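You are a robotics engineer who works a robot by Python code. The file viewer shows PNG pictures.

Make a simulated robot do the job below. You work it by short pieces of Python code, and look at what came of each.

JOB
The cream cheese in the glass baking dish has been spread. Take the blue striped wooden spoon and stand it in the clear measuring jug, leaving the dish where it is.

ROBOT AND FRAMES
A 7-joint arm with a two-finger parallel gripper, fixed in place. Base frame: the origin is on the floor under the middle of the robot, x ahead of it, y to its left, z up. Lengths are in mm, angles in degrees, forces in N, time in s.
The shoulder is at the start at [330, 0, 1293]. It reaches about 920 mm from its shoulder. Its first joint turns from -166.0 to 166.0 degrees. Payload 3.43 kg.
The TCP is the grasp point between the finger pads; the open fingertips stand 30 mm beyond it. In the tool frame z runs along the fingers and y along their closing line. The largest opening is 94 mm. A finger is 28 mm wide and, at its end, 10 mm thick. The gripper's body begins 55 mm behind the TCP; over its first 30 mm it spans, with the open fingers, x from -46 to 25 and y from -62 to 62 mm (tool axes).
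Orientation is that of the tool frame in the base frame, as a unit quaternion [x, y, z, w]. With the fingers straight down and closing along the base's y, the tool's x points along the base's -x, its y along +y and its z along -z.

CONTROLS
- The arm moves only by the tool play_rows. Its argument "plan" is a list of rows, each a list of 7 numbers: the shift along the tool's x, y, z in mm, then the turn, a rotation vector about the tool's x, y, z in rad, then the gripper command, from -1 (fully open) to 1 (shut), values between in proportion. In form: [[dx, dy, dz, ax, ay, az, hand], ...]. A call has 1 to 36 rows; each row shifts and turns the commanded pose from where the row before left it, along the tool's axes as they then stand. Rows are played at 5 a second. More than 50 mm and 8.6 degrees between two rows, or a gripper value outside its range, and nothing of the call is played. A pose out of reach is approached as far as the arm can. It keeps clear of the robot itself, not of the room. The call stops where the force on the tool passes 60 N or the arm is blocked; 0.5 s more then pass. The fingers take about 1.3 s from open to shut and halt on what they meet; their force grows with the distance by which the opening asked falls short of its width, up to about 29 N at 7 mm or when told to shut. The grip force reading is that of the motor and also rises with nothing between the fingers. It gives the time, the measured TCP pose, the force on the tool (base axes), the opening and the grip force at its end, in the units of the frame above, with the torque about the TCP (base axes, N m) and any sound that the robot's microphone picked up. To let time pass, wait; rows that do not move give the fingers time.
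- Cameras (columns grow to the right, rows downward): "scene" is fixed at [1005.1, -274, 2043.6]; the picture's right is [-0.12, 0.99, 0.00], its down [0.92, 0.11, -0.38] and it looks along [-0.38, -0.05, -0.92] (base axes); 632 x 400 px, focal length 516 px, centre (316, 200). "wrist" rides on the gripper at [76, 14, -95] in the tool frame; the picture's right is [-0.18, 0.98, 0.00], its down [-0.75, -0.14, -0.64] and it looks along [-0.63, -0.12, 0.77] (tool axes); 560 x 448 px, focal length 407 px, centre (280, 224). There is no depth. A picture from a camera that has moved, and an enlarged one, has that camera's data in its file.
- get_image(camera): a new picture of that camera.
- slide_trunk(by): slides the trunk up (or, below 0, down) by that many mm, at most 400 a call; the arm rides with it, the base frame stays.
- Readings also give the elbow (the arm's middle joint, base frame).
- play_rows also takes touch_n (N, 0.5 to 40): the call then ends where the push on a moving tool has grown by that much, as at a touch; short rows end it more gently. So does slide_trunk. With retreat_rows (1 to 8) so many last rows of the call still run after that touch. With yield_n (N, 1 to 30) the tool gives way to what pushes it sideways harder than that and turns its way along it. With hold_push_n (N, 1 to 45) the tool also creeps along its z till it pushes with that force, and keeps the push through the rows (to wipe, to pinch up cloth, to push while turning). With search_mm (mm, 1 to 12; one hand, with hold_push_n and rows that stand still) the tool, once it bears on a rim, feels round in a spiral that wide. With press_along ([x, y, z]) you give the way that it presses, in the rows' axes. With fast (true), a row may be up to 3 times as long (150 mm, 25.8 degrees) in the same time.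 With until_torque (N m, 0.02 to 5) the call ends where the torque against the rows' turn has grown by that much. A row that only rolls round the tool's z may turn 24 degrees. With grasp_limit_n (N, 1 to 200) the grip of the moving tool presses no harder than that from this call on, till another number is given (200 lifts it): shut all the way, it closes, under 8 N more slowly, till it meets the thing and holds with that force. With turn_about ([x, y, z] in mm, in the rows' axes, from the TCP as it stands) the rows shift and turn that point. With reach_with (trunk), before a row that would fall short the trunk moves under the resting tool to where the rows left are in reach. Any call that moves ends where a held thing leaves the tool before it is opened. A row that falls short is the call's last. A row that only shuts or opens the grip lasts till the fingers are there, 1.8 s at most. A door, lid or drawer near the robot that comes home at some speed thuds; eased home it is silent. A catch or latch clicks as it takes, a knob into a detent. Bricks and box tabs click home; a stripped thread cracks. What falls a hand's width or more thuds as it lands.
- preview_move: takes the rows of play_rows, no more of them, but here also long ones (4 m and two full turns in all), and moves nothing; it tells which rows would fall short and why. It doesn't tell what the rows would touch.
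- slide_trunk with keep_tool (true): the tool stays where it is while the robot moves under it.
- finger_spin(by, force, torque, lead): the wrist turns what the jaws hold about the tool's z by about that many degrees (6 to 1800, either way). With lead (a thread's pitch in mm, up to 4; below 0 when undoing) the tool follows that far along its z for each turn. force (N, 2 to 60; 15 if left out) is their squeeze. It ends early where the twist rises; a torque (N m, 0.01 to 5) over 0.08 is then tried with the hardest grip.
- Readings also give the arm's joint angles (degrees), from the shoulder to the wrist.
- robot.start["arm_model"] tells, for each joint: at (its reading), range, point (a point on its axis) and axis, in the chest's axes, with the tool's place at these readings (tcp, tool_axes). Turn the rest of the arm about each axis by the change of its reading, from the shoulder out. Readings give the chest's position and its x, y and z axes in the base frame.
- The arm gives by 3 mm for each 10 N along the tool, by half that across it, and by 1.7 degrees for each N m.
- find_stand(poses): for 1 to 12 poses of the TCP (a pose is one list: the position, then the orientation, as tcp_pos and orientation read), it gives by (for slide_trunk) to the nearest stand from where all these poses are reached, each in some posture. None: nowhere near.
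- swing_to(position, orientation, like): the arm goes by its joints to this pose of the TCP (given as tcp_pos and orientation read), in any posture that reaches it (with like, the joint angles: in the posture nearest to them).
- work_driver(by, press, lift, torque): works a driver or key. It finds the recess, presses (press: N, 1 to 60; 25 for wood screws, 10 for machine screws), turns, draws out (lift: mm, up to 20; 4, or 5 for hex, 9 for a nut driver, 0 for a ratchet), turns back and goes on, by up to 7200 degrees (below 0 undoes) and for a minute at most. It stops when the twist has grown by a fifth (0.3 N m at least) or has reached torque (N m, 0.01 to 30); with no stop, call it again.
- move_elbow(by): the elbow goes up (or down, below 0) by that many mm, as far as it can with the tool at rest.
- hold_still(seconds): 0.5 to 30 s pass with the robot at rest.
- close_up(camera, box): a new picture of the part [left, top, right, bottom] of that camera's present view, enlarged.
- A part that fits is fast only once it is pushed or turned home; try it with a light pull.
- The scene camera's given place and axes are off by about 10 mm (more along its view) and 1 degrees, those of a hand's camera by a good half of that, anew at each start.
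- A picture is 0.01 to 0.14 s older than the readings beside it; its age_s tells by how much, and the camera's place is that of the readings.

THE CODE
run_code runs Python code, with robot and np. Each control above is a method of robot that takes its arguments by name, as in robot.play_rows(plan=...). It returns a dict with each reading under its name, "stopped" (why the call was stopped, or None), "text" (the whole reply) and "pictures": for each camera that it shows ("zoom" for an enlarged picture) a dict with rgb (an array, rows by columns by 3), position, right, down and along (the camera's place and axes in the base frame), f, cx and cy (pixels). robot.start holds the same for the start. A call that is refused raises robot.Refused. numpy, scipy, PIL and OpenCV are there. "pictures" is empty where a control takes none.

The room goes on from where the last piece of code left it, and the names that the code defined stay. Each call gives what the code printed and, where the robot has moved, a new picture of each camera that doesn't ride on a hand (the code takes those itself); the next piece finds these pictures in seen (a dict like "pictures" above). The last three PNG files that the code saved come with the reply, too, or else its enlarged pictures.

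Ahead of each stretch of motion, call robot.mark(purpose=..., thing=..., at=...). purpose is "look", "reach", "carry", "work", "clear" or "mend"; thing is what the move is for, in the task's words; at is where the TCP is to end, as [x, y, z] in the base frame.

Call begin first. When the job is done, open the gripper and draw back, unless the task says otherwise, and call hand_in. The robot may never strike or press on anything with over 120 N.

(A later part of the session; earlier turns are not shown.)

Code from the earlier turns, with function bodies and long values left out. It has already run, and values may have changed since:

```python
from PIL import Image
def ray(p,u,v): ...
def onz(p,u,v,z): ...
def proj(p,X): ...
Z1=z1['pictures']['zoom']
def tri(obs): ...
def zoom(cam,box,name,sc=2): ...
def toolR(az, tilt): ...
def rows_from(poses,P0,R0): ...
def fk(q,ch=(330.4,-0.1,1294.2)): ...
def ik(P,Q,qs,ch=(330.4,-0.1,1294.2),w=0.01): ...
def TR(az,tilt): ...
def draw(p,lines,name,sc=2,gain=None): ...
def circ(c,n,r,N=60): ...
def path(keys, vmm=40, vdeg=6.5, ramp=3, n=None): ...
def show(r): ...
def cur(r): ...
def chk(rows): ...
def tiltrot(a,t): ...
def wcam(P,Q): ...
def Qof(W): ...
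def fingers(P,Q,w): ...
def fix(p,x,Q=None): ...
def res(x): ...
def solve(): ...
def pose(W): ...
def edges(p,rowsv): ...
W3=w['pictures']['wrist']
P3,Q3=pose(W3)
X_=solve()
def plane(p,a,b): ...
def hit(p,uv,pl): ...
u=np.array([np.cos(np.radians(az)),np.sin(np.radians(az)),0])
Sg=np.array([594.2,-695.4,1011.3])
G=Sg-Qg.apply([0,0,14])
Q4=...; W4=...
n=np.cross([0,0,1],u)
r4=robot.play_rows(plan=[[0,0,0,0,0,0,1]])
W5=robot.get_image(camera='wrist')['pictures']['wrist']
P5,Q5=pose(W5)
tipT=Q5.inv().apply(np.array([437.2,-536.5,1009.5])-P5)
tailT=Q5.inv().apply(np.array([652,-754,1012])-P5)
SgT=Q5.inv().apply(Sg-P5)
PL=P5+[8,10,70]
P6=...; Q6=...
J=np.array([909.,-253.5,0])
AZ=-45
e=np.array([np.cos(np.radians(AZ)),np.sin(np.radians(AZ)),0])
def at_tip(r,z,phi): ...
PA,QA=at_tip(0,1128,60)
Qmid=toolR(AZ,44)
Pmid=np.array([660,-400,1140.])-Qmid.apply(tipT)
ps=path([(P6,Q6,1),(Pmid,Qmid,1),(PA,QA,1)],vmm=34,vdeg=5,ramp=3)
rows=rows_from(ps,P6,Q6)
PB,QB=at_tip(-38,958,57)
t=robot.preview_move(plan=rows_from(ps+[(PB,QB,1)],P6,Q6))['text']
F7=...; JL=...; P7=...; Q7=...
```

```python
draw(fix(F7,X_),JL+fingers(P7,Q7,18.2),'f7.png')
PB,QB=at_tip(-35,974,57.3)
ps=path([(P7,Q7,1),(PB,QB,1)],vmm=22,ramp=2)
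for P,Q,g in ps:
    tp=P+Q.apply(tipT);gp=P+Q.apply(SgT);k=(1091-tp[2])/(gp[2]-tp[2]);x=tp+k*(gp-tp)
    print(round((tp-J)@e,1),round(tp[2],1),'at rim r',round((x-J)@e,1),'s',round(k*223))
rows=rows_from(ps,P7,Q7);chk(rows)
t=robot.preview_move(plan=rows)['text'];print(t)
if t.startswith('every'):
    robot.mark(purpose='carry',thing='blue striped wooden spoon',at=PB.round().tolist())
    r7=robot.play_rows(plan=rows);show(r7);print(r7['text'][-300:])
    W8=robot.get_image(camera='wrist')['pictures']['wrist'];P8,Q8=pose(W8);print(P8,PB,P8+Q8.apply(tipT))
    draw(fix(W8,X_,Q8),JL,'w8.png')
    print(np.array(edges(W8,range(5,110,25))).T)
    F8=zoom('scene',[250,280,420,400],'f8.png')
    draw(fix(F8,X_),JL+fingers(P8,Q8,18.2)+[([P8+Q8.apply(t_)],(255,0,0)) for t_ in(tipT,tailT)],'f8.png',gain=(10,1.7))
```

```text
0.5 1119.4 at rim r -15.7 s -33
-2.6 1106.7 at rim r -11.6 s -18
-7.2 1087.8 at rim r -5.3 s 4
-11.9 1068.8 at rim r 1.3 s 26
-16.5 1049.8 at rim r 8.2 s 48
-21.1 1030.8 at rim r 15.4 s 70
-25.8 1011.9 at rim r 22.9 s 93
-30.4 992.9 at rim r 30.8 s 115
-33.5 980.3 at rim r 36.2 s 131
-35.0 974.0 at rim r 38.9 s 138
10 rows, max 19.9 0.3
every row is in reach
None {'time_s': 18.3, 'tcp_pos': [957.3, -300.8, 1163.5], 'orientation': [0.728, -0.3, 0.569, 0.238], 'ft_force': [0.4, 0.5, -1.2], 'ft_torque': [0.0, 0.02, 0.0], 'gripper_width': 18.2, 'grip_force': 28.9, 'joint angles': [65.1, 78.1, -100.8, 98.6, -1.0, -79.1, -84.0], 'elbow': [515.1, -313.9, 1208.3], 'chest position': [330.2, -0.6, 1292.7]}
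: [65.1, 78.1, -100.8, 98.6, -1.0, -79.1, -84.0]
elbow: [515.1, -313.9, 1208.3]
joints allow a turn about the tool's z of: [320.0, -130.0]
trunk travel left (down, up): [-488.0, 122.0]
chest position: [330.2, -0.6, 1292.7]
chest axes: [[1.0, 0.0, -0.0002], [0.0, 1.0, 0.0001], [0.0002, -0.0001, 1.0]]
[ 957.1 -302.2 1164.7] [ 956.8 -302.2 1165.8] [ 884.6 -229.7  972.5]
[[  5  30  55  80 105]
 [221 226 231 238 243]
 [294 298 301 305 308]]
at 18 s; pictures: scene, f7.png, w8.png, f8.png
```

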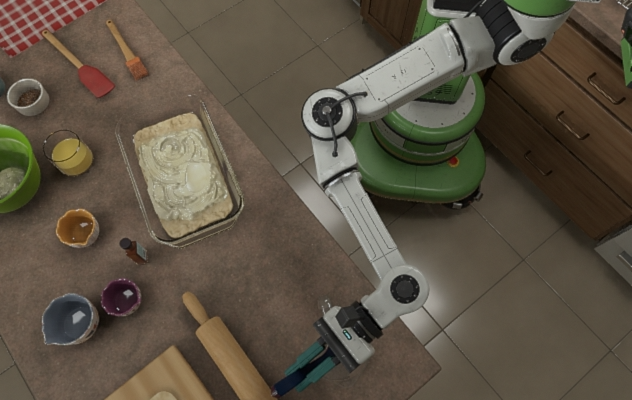

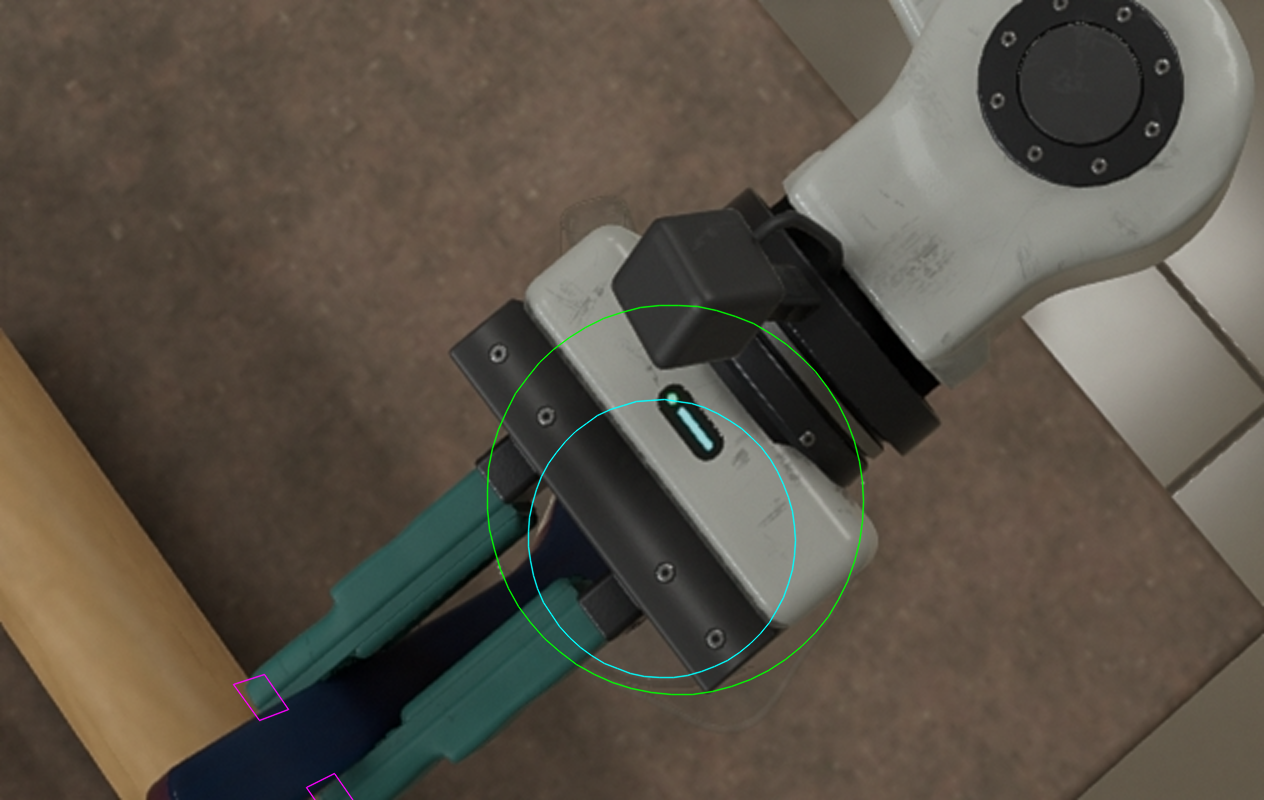

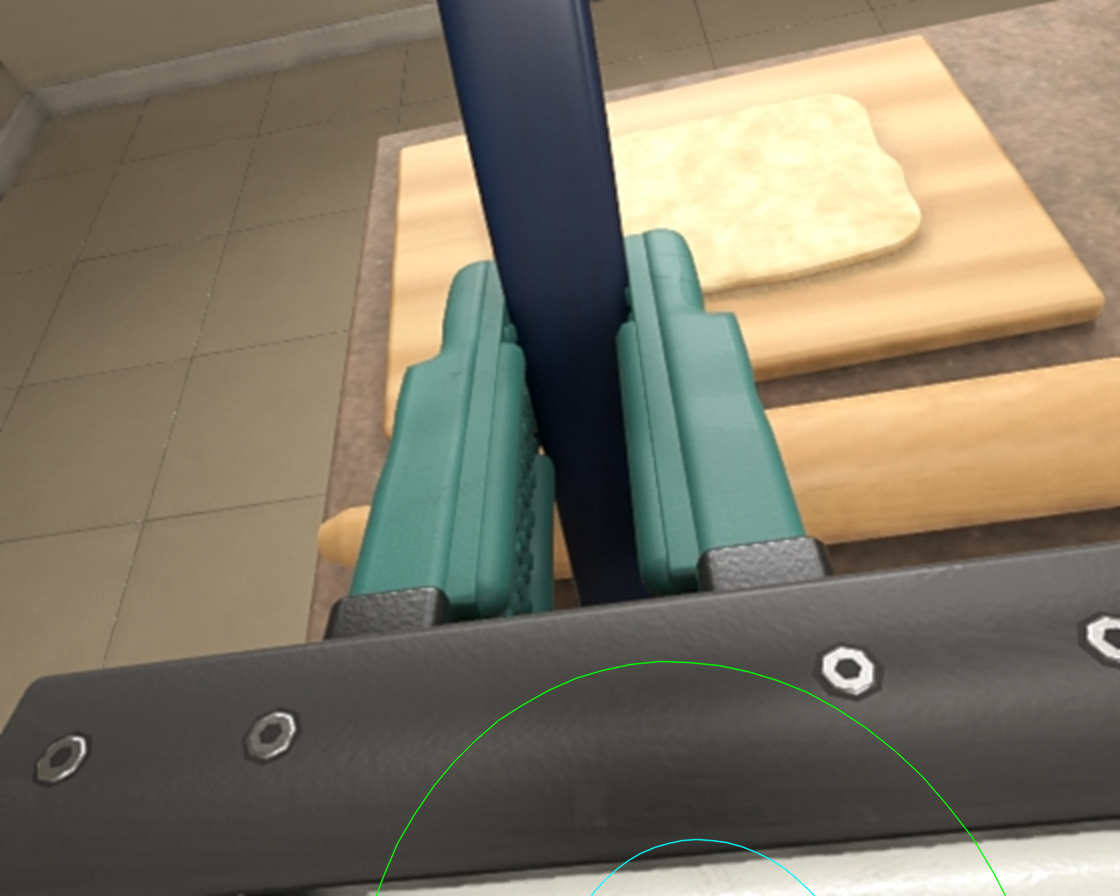

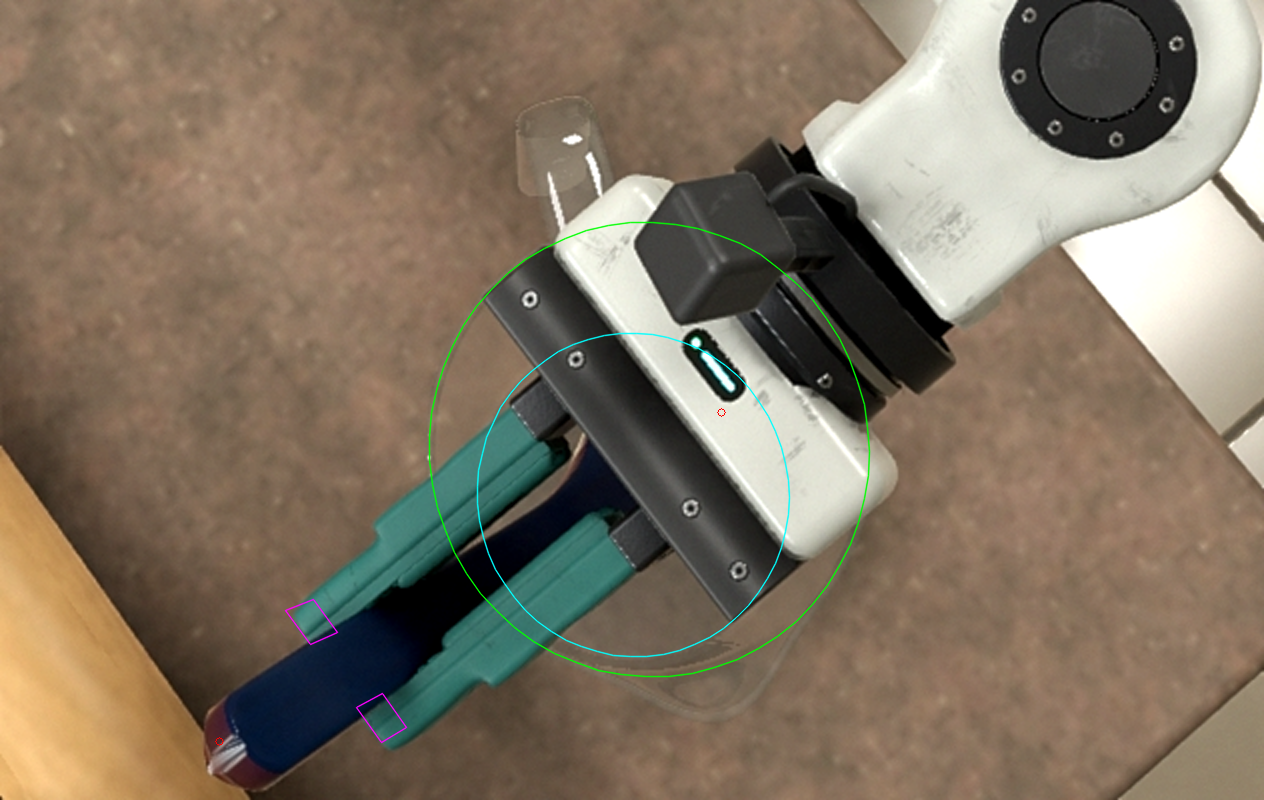

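```python
PC,QC=at_tip(-39,948,57.3)
rows=rows_from(path([(P8,Q8,1),(PC,QC,1)],vmm=3.2,ramp=2),P8,Q8);chk(rows)
robot.mark(purpose='carry',thing='blue striped wooden spoon',at=PC.round().tolist())
r8=robot.play_rows(plan=rows,touch_n=1.8);show(r8);print(r8['text'][:300])
W9=robot.get_image(camera='wrist')['pictures']['wrist'];P9,Q9=pose(W9);print(P9,PC,P9+Q9.apply(tipT))
draw(fix(W9,X_,Q9),JL,'w9.png')
print(np.array(edges(W9,range(5,110,25))).T)
F9=zoom('scene',[250,280,420,400],'f9.png')
draw(fix(F9,X_),JL+fingers(P9,Q9,18.2)+[([P9+Q9.apply(t_)],(255,0,0)) for t_ in(tipT,tailT)],'f9.png',gain=(10,1.7))
```

```text
10 rows, max 3.2 0.0
None {'time_s': 20.6, 'tcp_pos': [952.4, -296.3, 1141.2], 'orientation': [0.729, -0.302, 0.568, 0.235], 'ft_force': [-0.1, -0.1, 0.6], 'ft_torque': [0.03, -0.01, 0.0], 'gripper_width': 18.2, 'grip_force': 28.9, 'joint angles': [65.5, 76.1, -102.3, 98.3, -3.2, -78.8, -82.6], 'elbow': [511.9, -310.5, 1196.2], 'chest position': [330.1, -0.5, 1292.7]}
time_s: 20.6
tcp_pos: [952.4, -296.3, 1141.2]
orientation: [0.729, -0.302, 0.568, 0.235]
ft_force: [-0.1, -0.1, 0.6]
ft_torque: [0.03, -0.01, 0.0]
gripper_width: 18.2
grip_force: 28.9
joint angles: [65.5, 76.1, -102.3, 98.3, -3.2, -78.8, -82.6]
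elbow: [511.9, -310.5, 1196.2]
joints allow a turn abou
[ 952.3 -300.2 1143.3] [ 954.  -299.4 1139.8] [ 879.4 -226.4  951.7]
[[  5  30  55  80 105]
 [221 226 232 238 243]
 [294 298 301 305 308]]
at 21 s; pictures: scene, w9.png, f9.png
```

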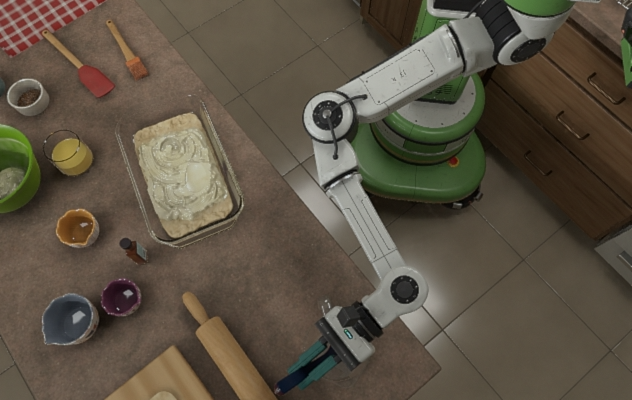

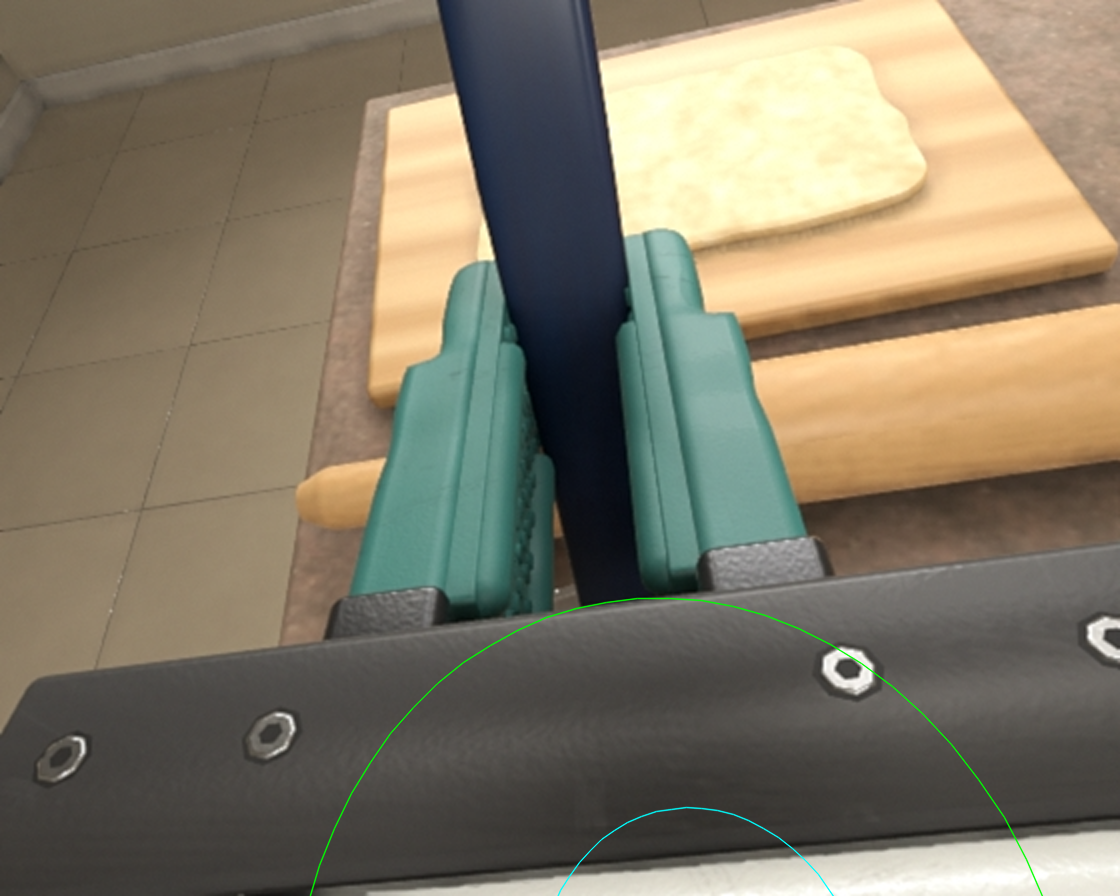

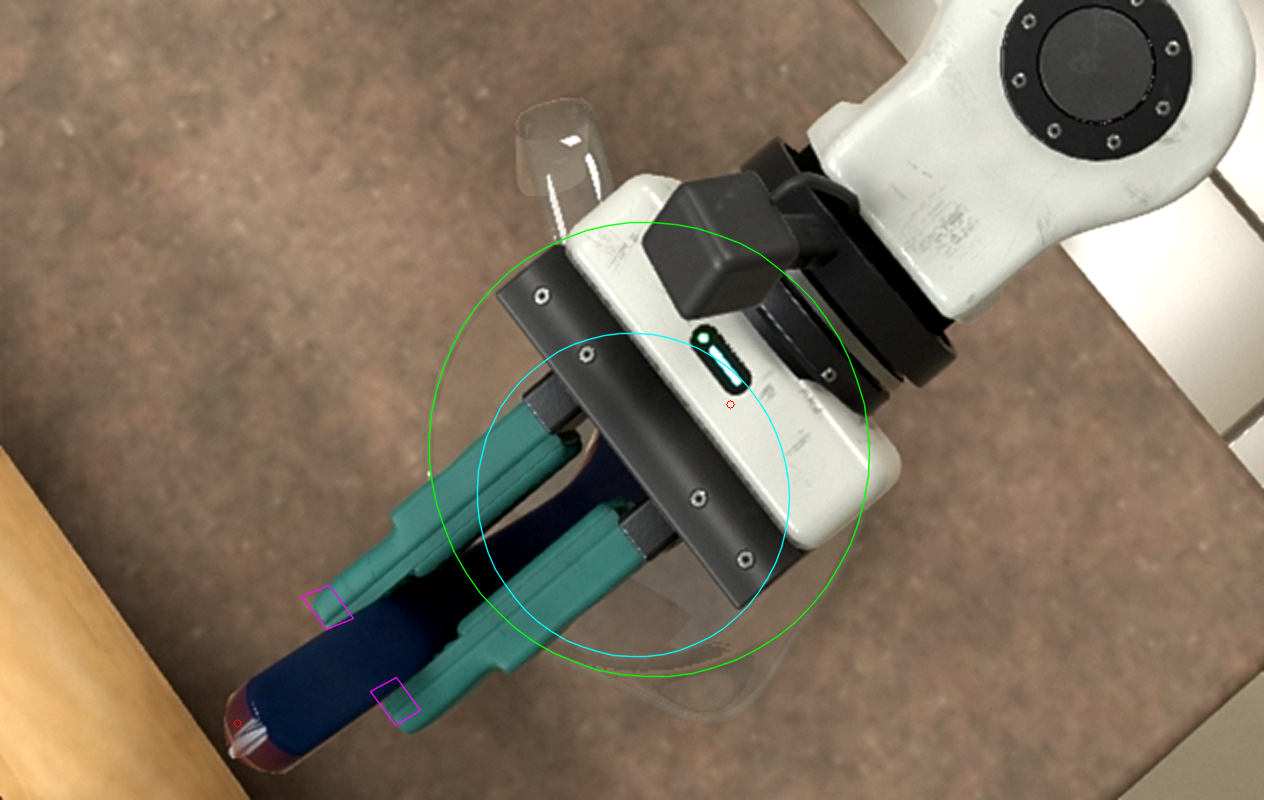

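```python
robot.mark(purpose='clear',thing='blue striped wooden spoon',at=P9.round().tolist())
r9=robot.play_rows(plan=[[0,0,0,0,0,0,0.48],[0,0,0,0,0,0,-0.2]]);show(r9);print(r9['text'][-200:])
W10=robot.get_image(camera='wrist')['pictures']['wrist'];P10,Q10=pose(W10);print(P10)
draw(fix(W10,X_,Q10),JL,'w10.png')
F10=zoom('scene',[250,280,420,400],'f10.png')
draw(fix(F10,X_),JL,'f10.png',gain=(10,1.7))
```

```text
None {'time_s': 22.4, 'tcp_pos': [953.0, -298.9, 1139.9], 'orientation': [0.729, -0.302, 0.568, 0.235], 'ft_force': [0.1, 0.1, -0.6], 'ft_torque': [0.0, 0.02, 0.01], 'gripper_width': 56.4, 'grip_force': 0.0, 'joint angles': [65.4, 76.0, -102.3, 98.1, -3.1, -78.6, -82.6], 'elbow': [512.7, -310.9, 1194.7], 'chest position': [330.2, -0.6, 1292.6]}
about the tool's z of: [320.0, -130.0]
trunk travel left (down, up): [-488.0, 122.0]
chest position: [330.2, -0.6, 1292.6]
chest axes: [[1.0, 0.0, -0.0002], [0.0, 1.0, 0.0001], [0.0002, -0.0001, 1.0]]
[ 953.3 -300.1 1142.6]
at 22 s; pictures: scene, w10.png, f10.png
```

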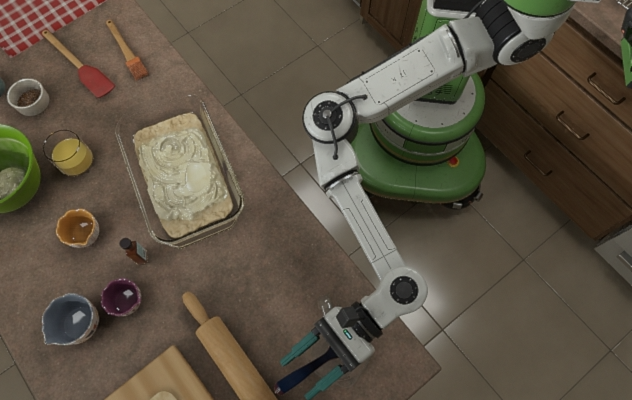

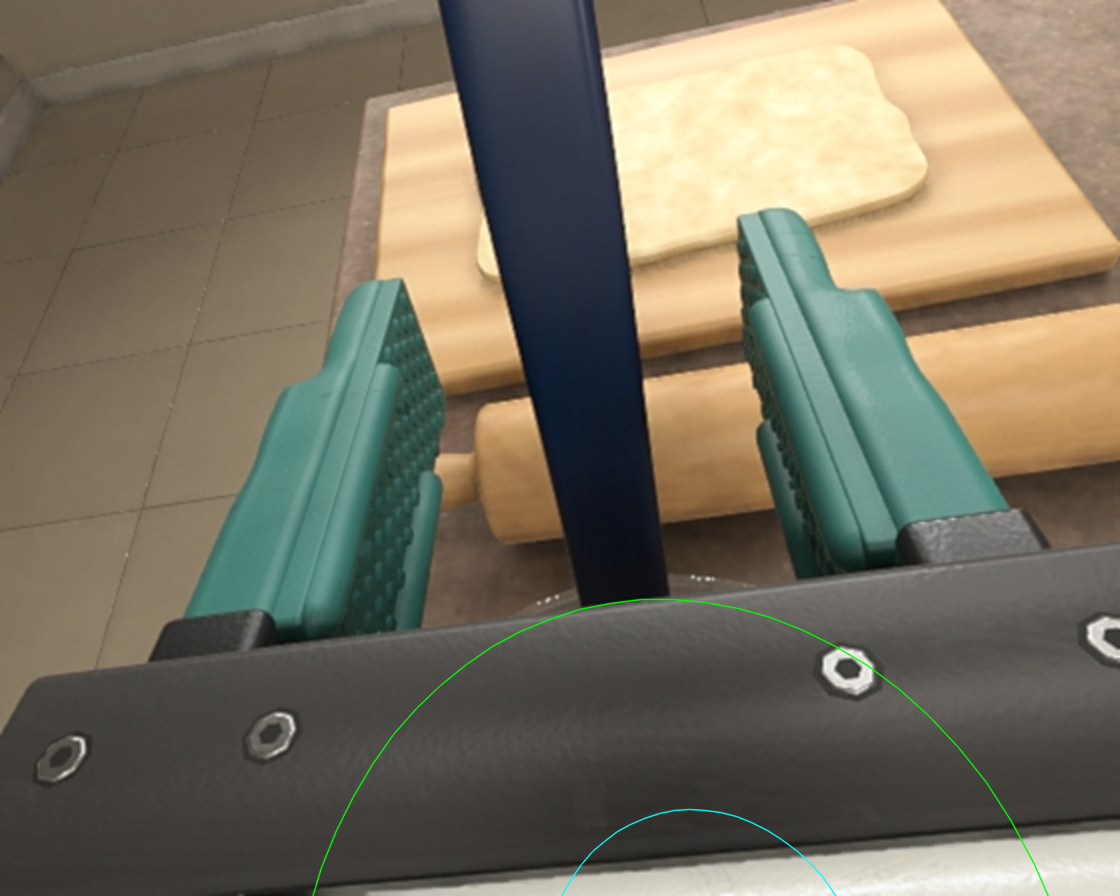

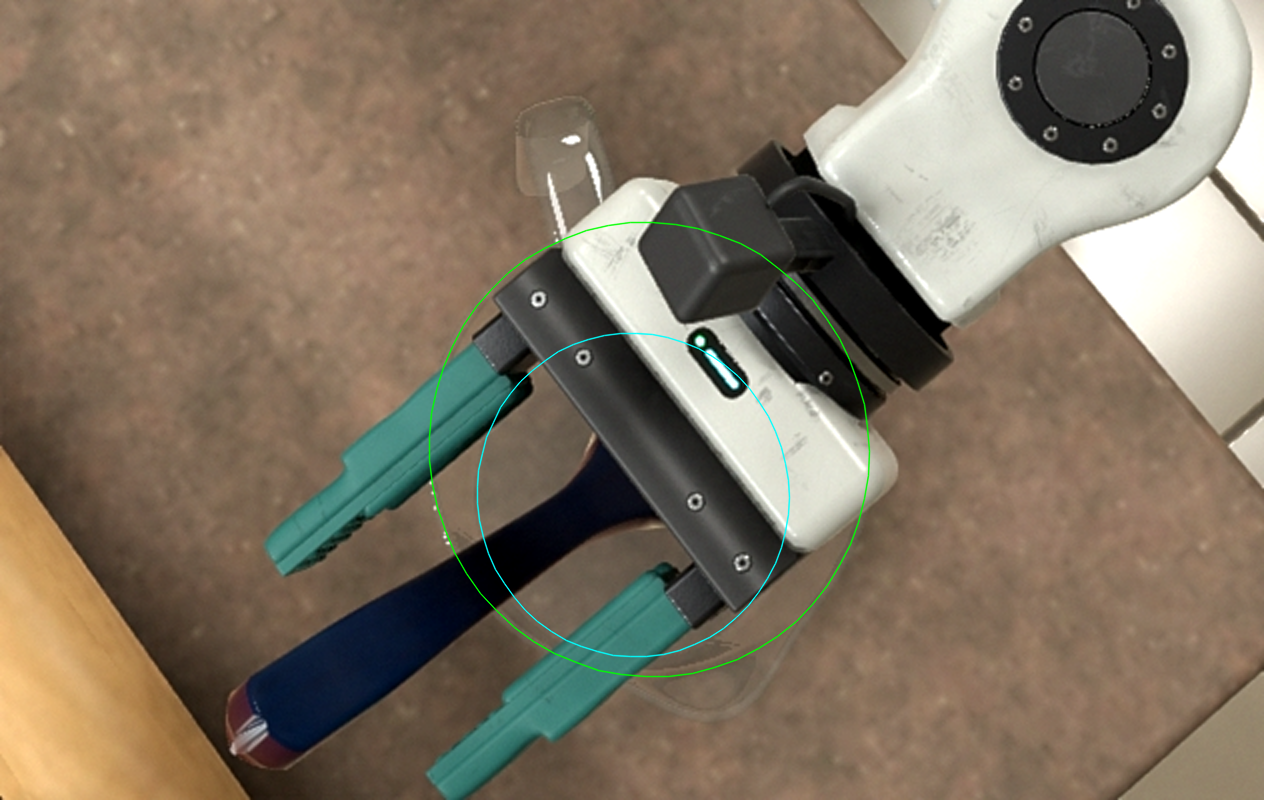

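```python
PE=P10-e*160+[0,0,140]
rows=rows_from(path([(P10,Q10,-0.2),(PE,Q10,-1)],vmm=32,ramp=2),P10,Q10);chk(rows)
t=robot.preview_move(plan=rows)['text'];print(t)
if t.startswith('every'):
    robot.mark(purpose='clear',thing='blue striped wooden spoon',at=PE.round().tolist())
    r10=robot.play_rows(plan=rows);show(r10);print(r10['text'][-200:])
    W11=robot.get_image(camera='wrist')['pictures']['wrist'];draw(W11,[],'w11.png')
    F11=zoom('scene',[250,280,420,400],'f11.png')
    draw(fix(F11,X_),JL,'f11.png',gain=(10,1.7))
    Z11=robot.close_up(camera='scene',box=[100,85,260,255])['pictures']['zoom']
    Image.fromarray(np.hstack([Z1['rgb'],Z11['rgb']])).save('dish.png')
```

```text
9 rows, max 30.4 0.0
every row is in reach
None {'time_s': 24.6, 'tcp_pos': [840.0, -186.2, 1282.2], 'orientation': [0.729, -0.302, 0.568, 0.234], 'ft_force': [0.1, 0.0, -0.7], 'ft_torque': [0.0, -0.02, -0.01], 'gripper_width': 92.4, 'grip_force': 0.0, 'joint angles': [65.5, 83.2, -90.5, 131.3, 8.1, -110.9, -89.0], 'elbow': [516.5, -320.1, 1248.5], 'chest position': [330.1, -0.6, 1292.4]}
a turn about the tool's z of: [360.0, -100.0]
trunk travel left (down, up): [-488.0, 122.0]
chest position: [330.1, -0.6, 1292.4]
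chest axes: [[1.0, 0.0, -0.0002], [0.0, 1.0, 0.0], [0.0002, 0.0, 1.0]]
at 25 s; pictures: scene, w11.png, f11.png, dish.png
```

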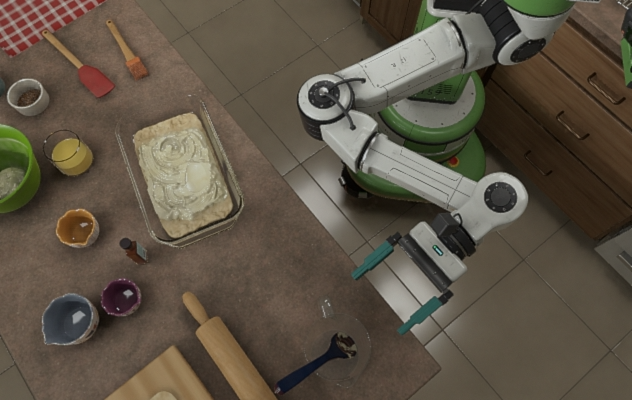

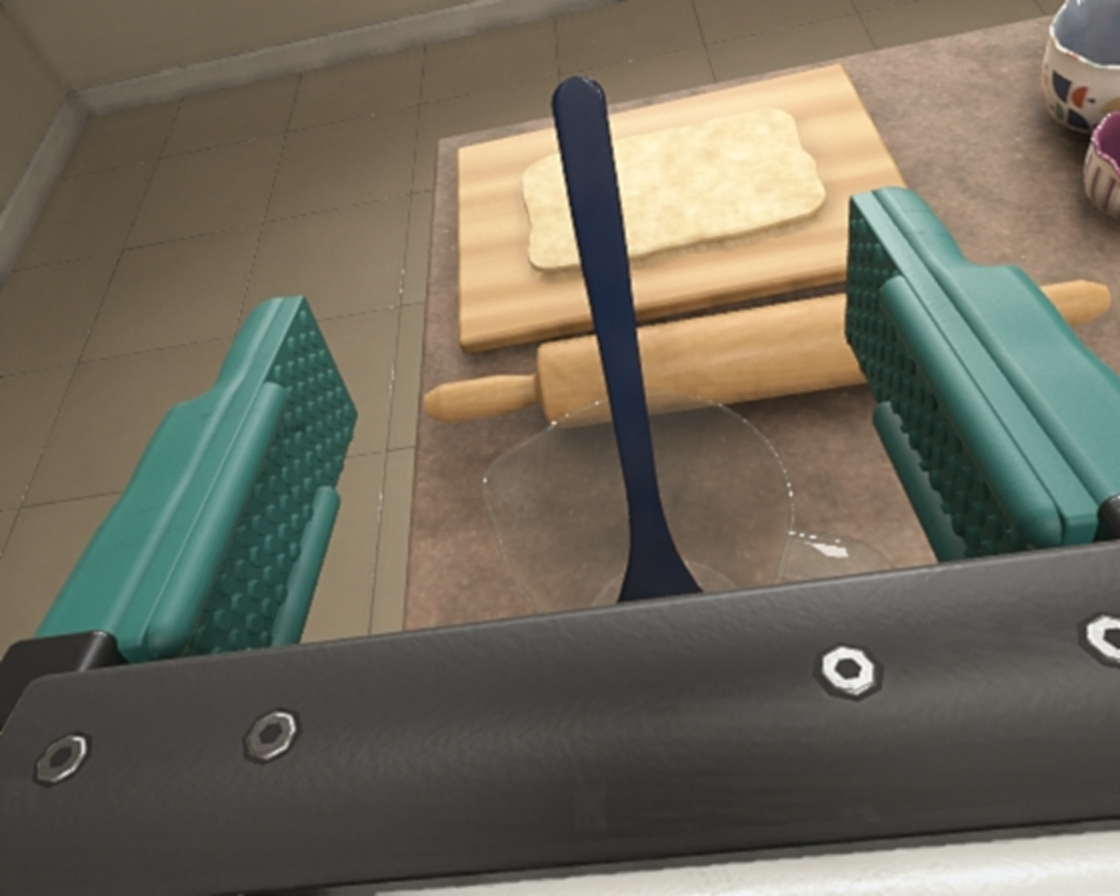

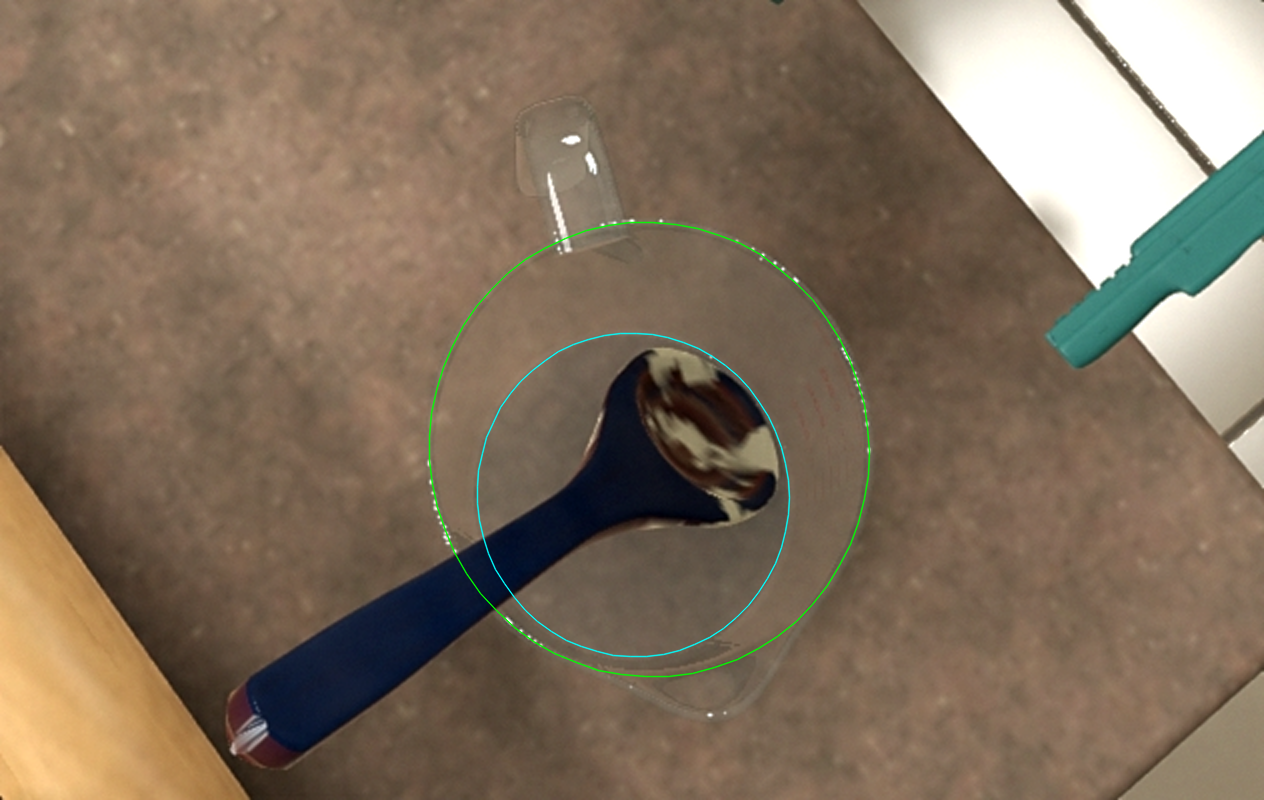

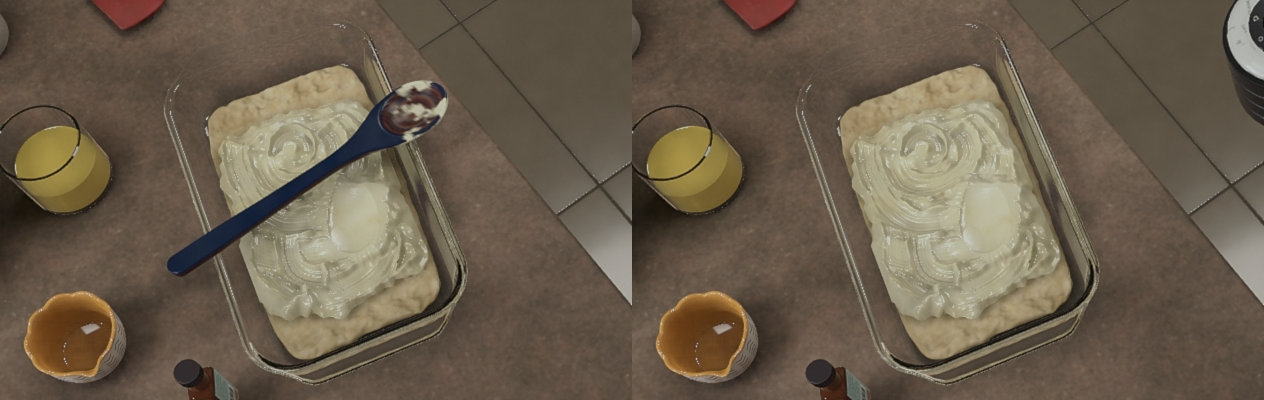

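Request:
hand_in()

```text
Handed in.
```

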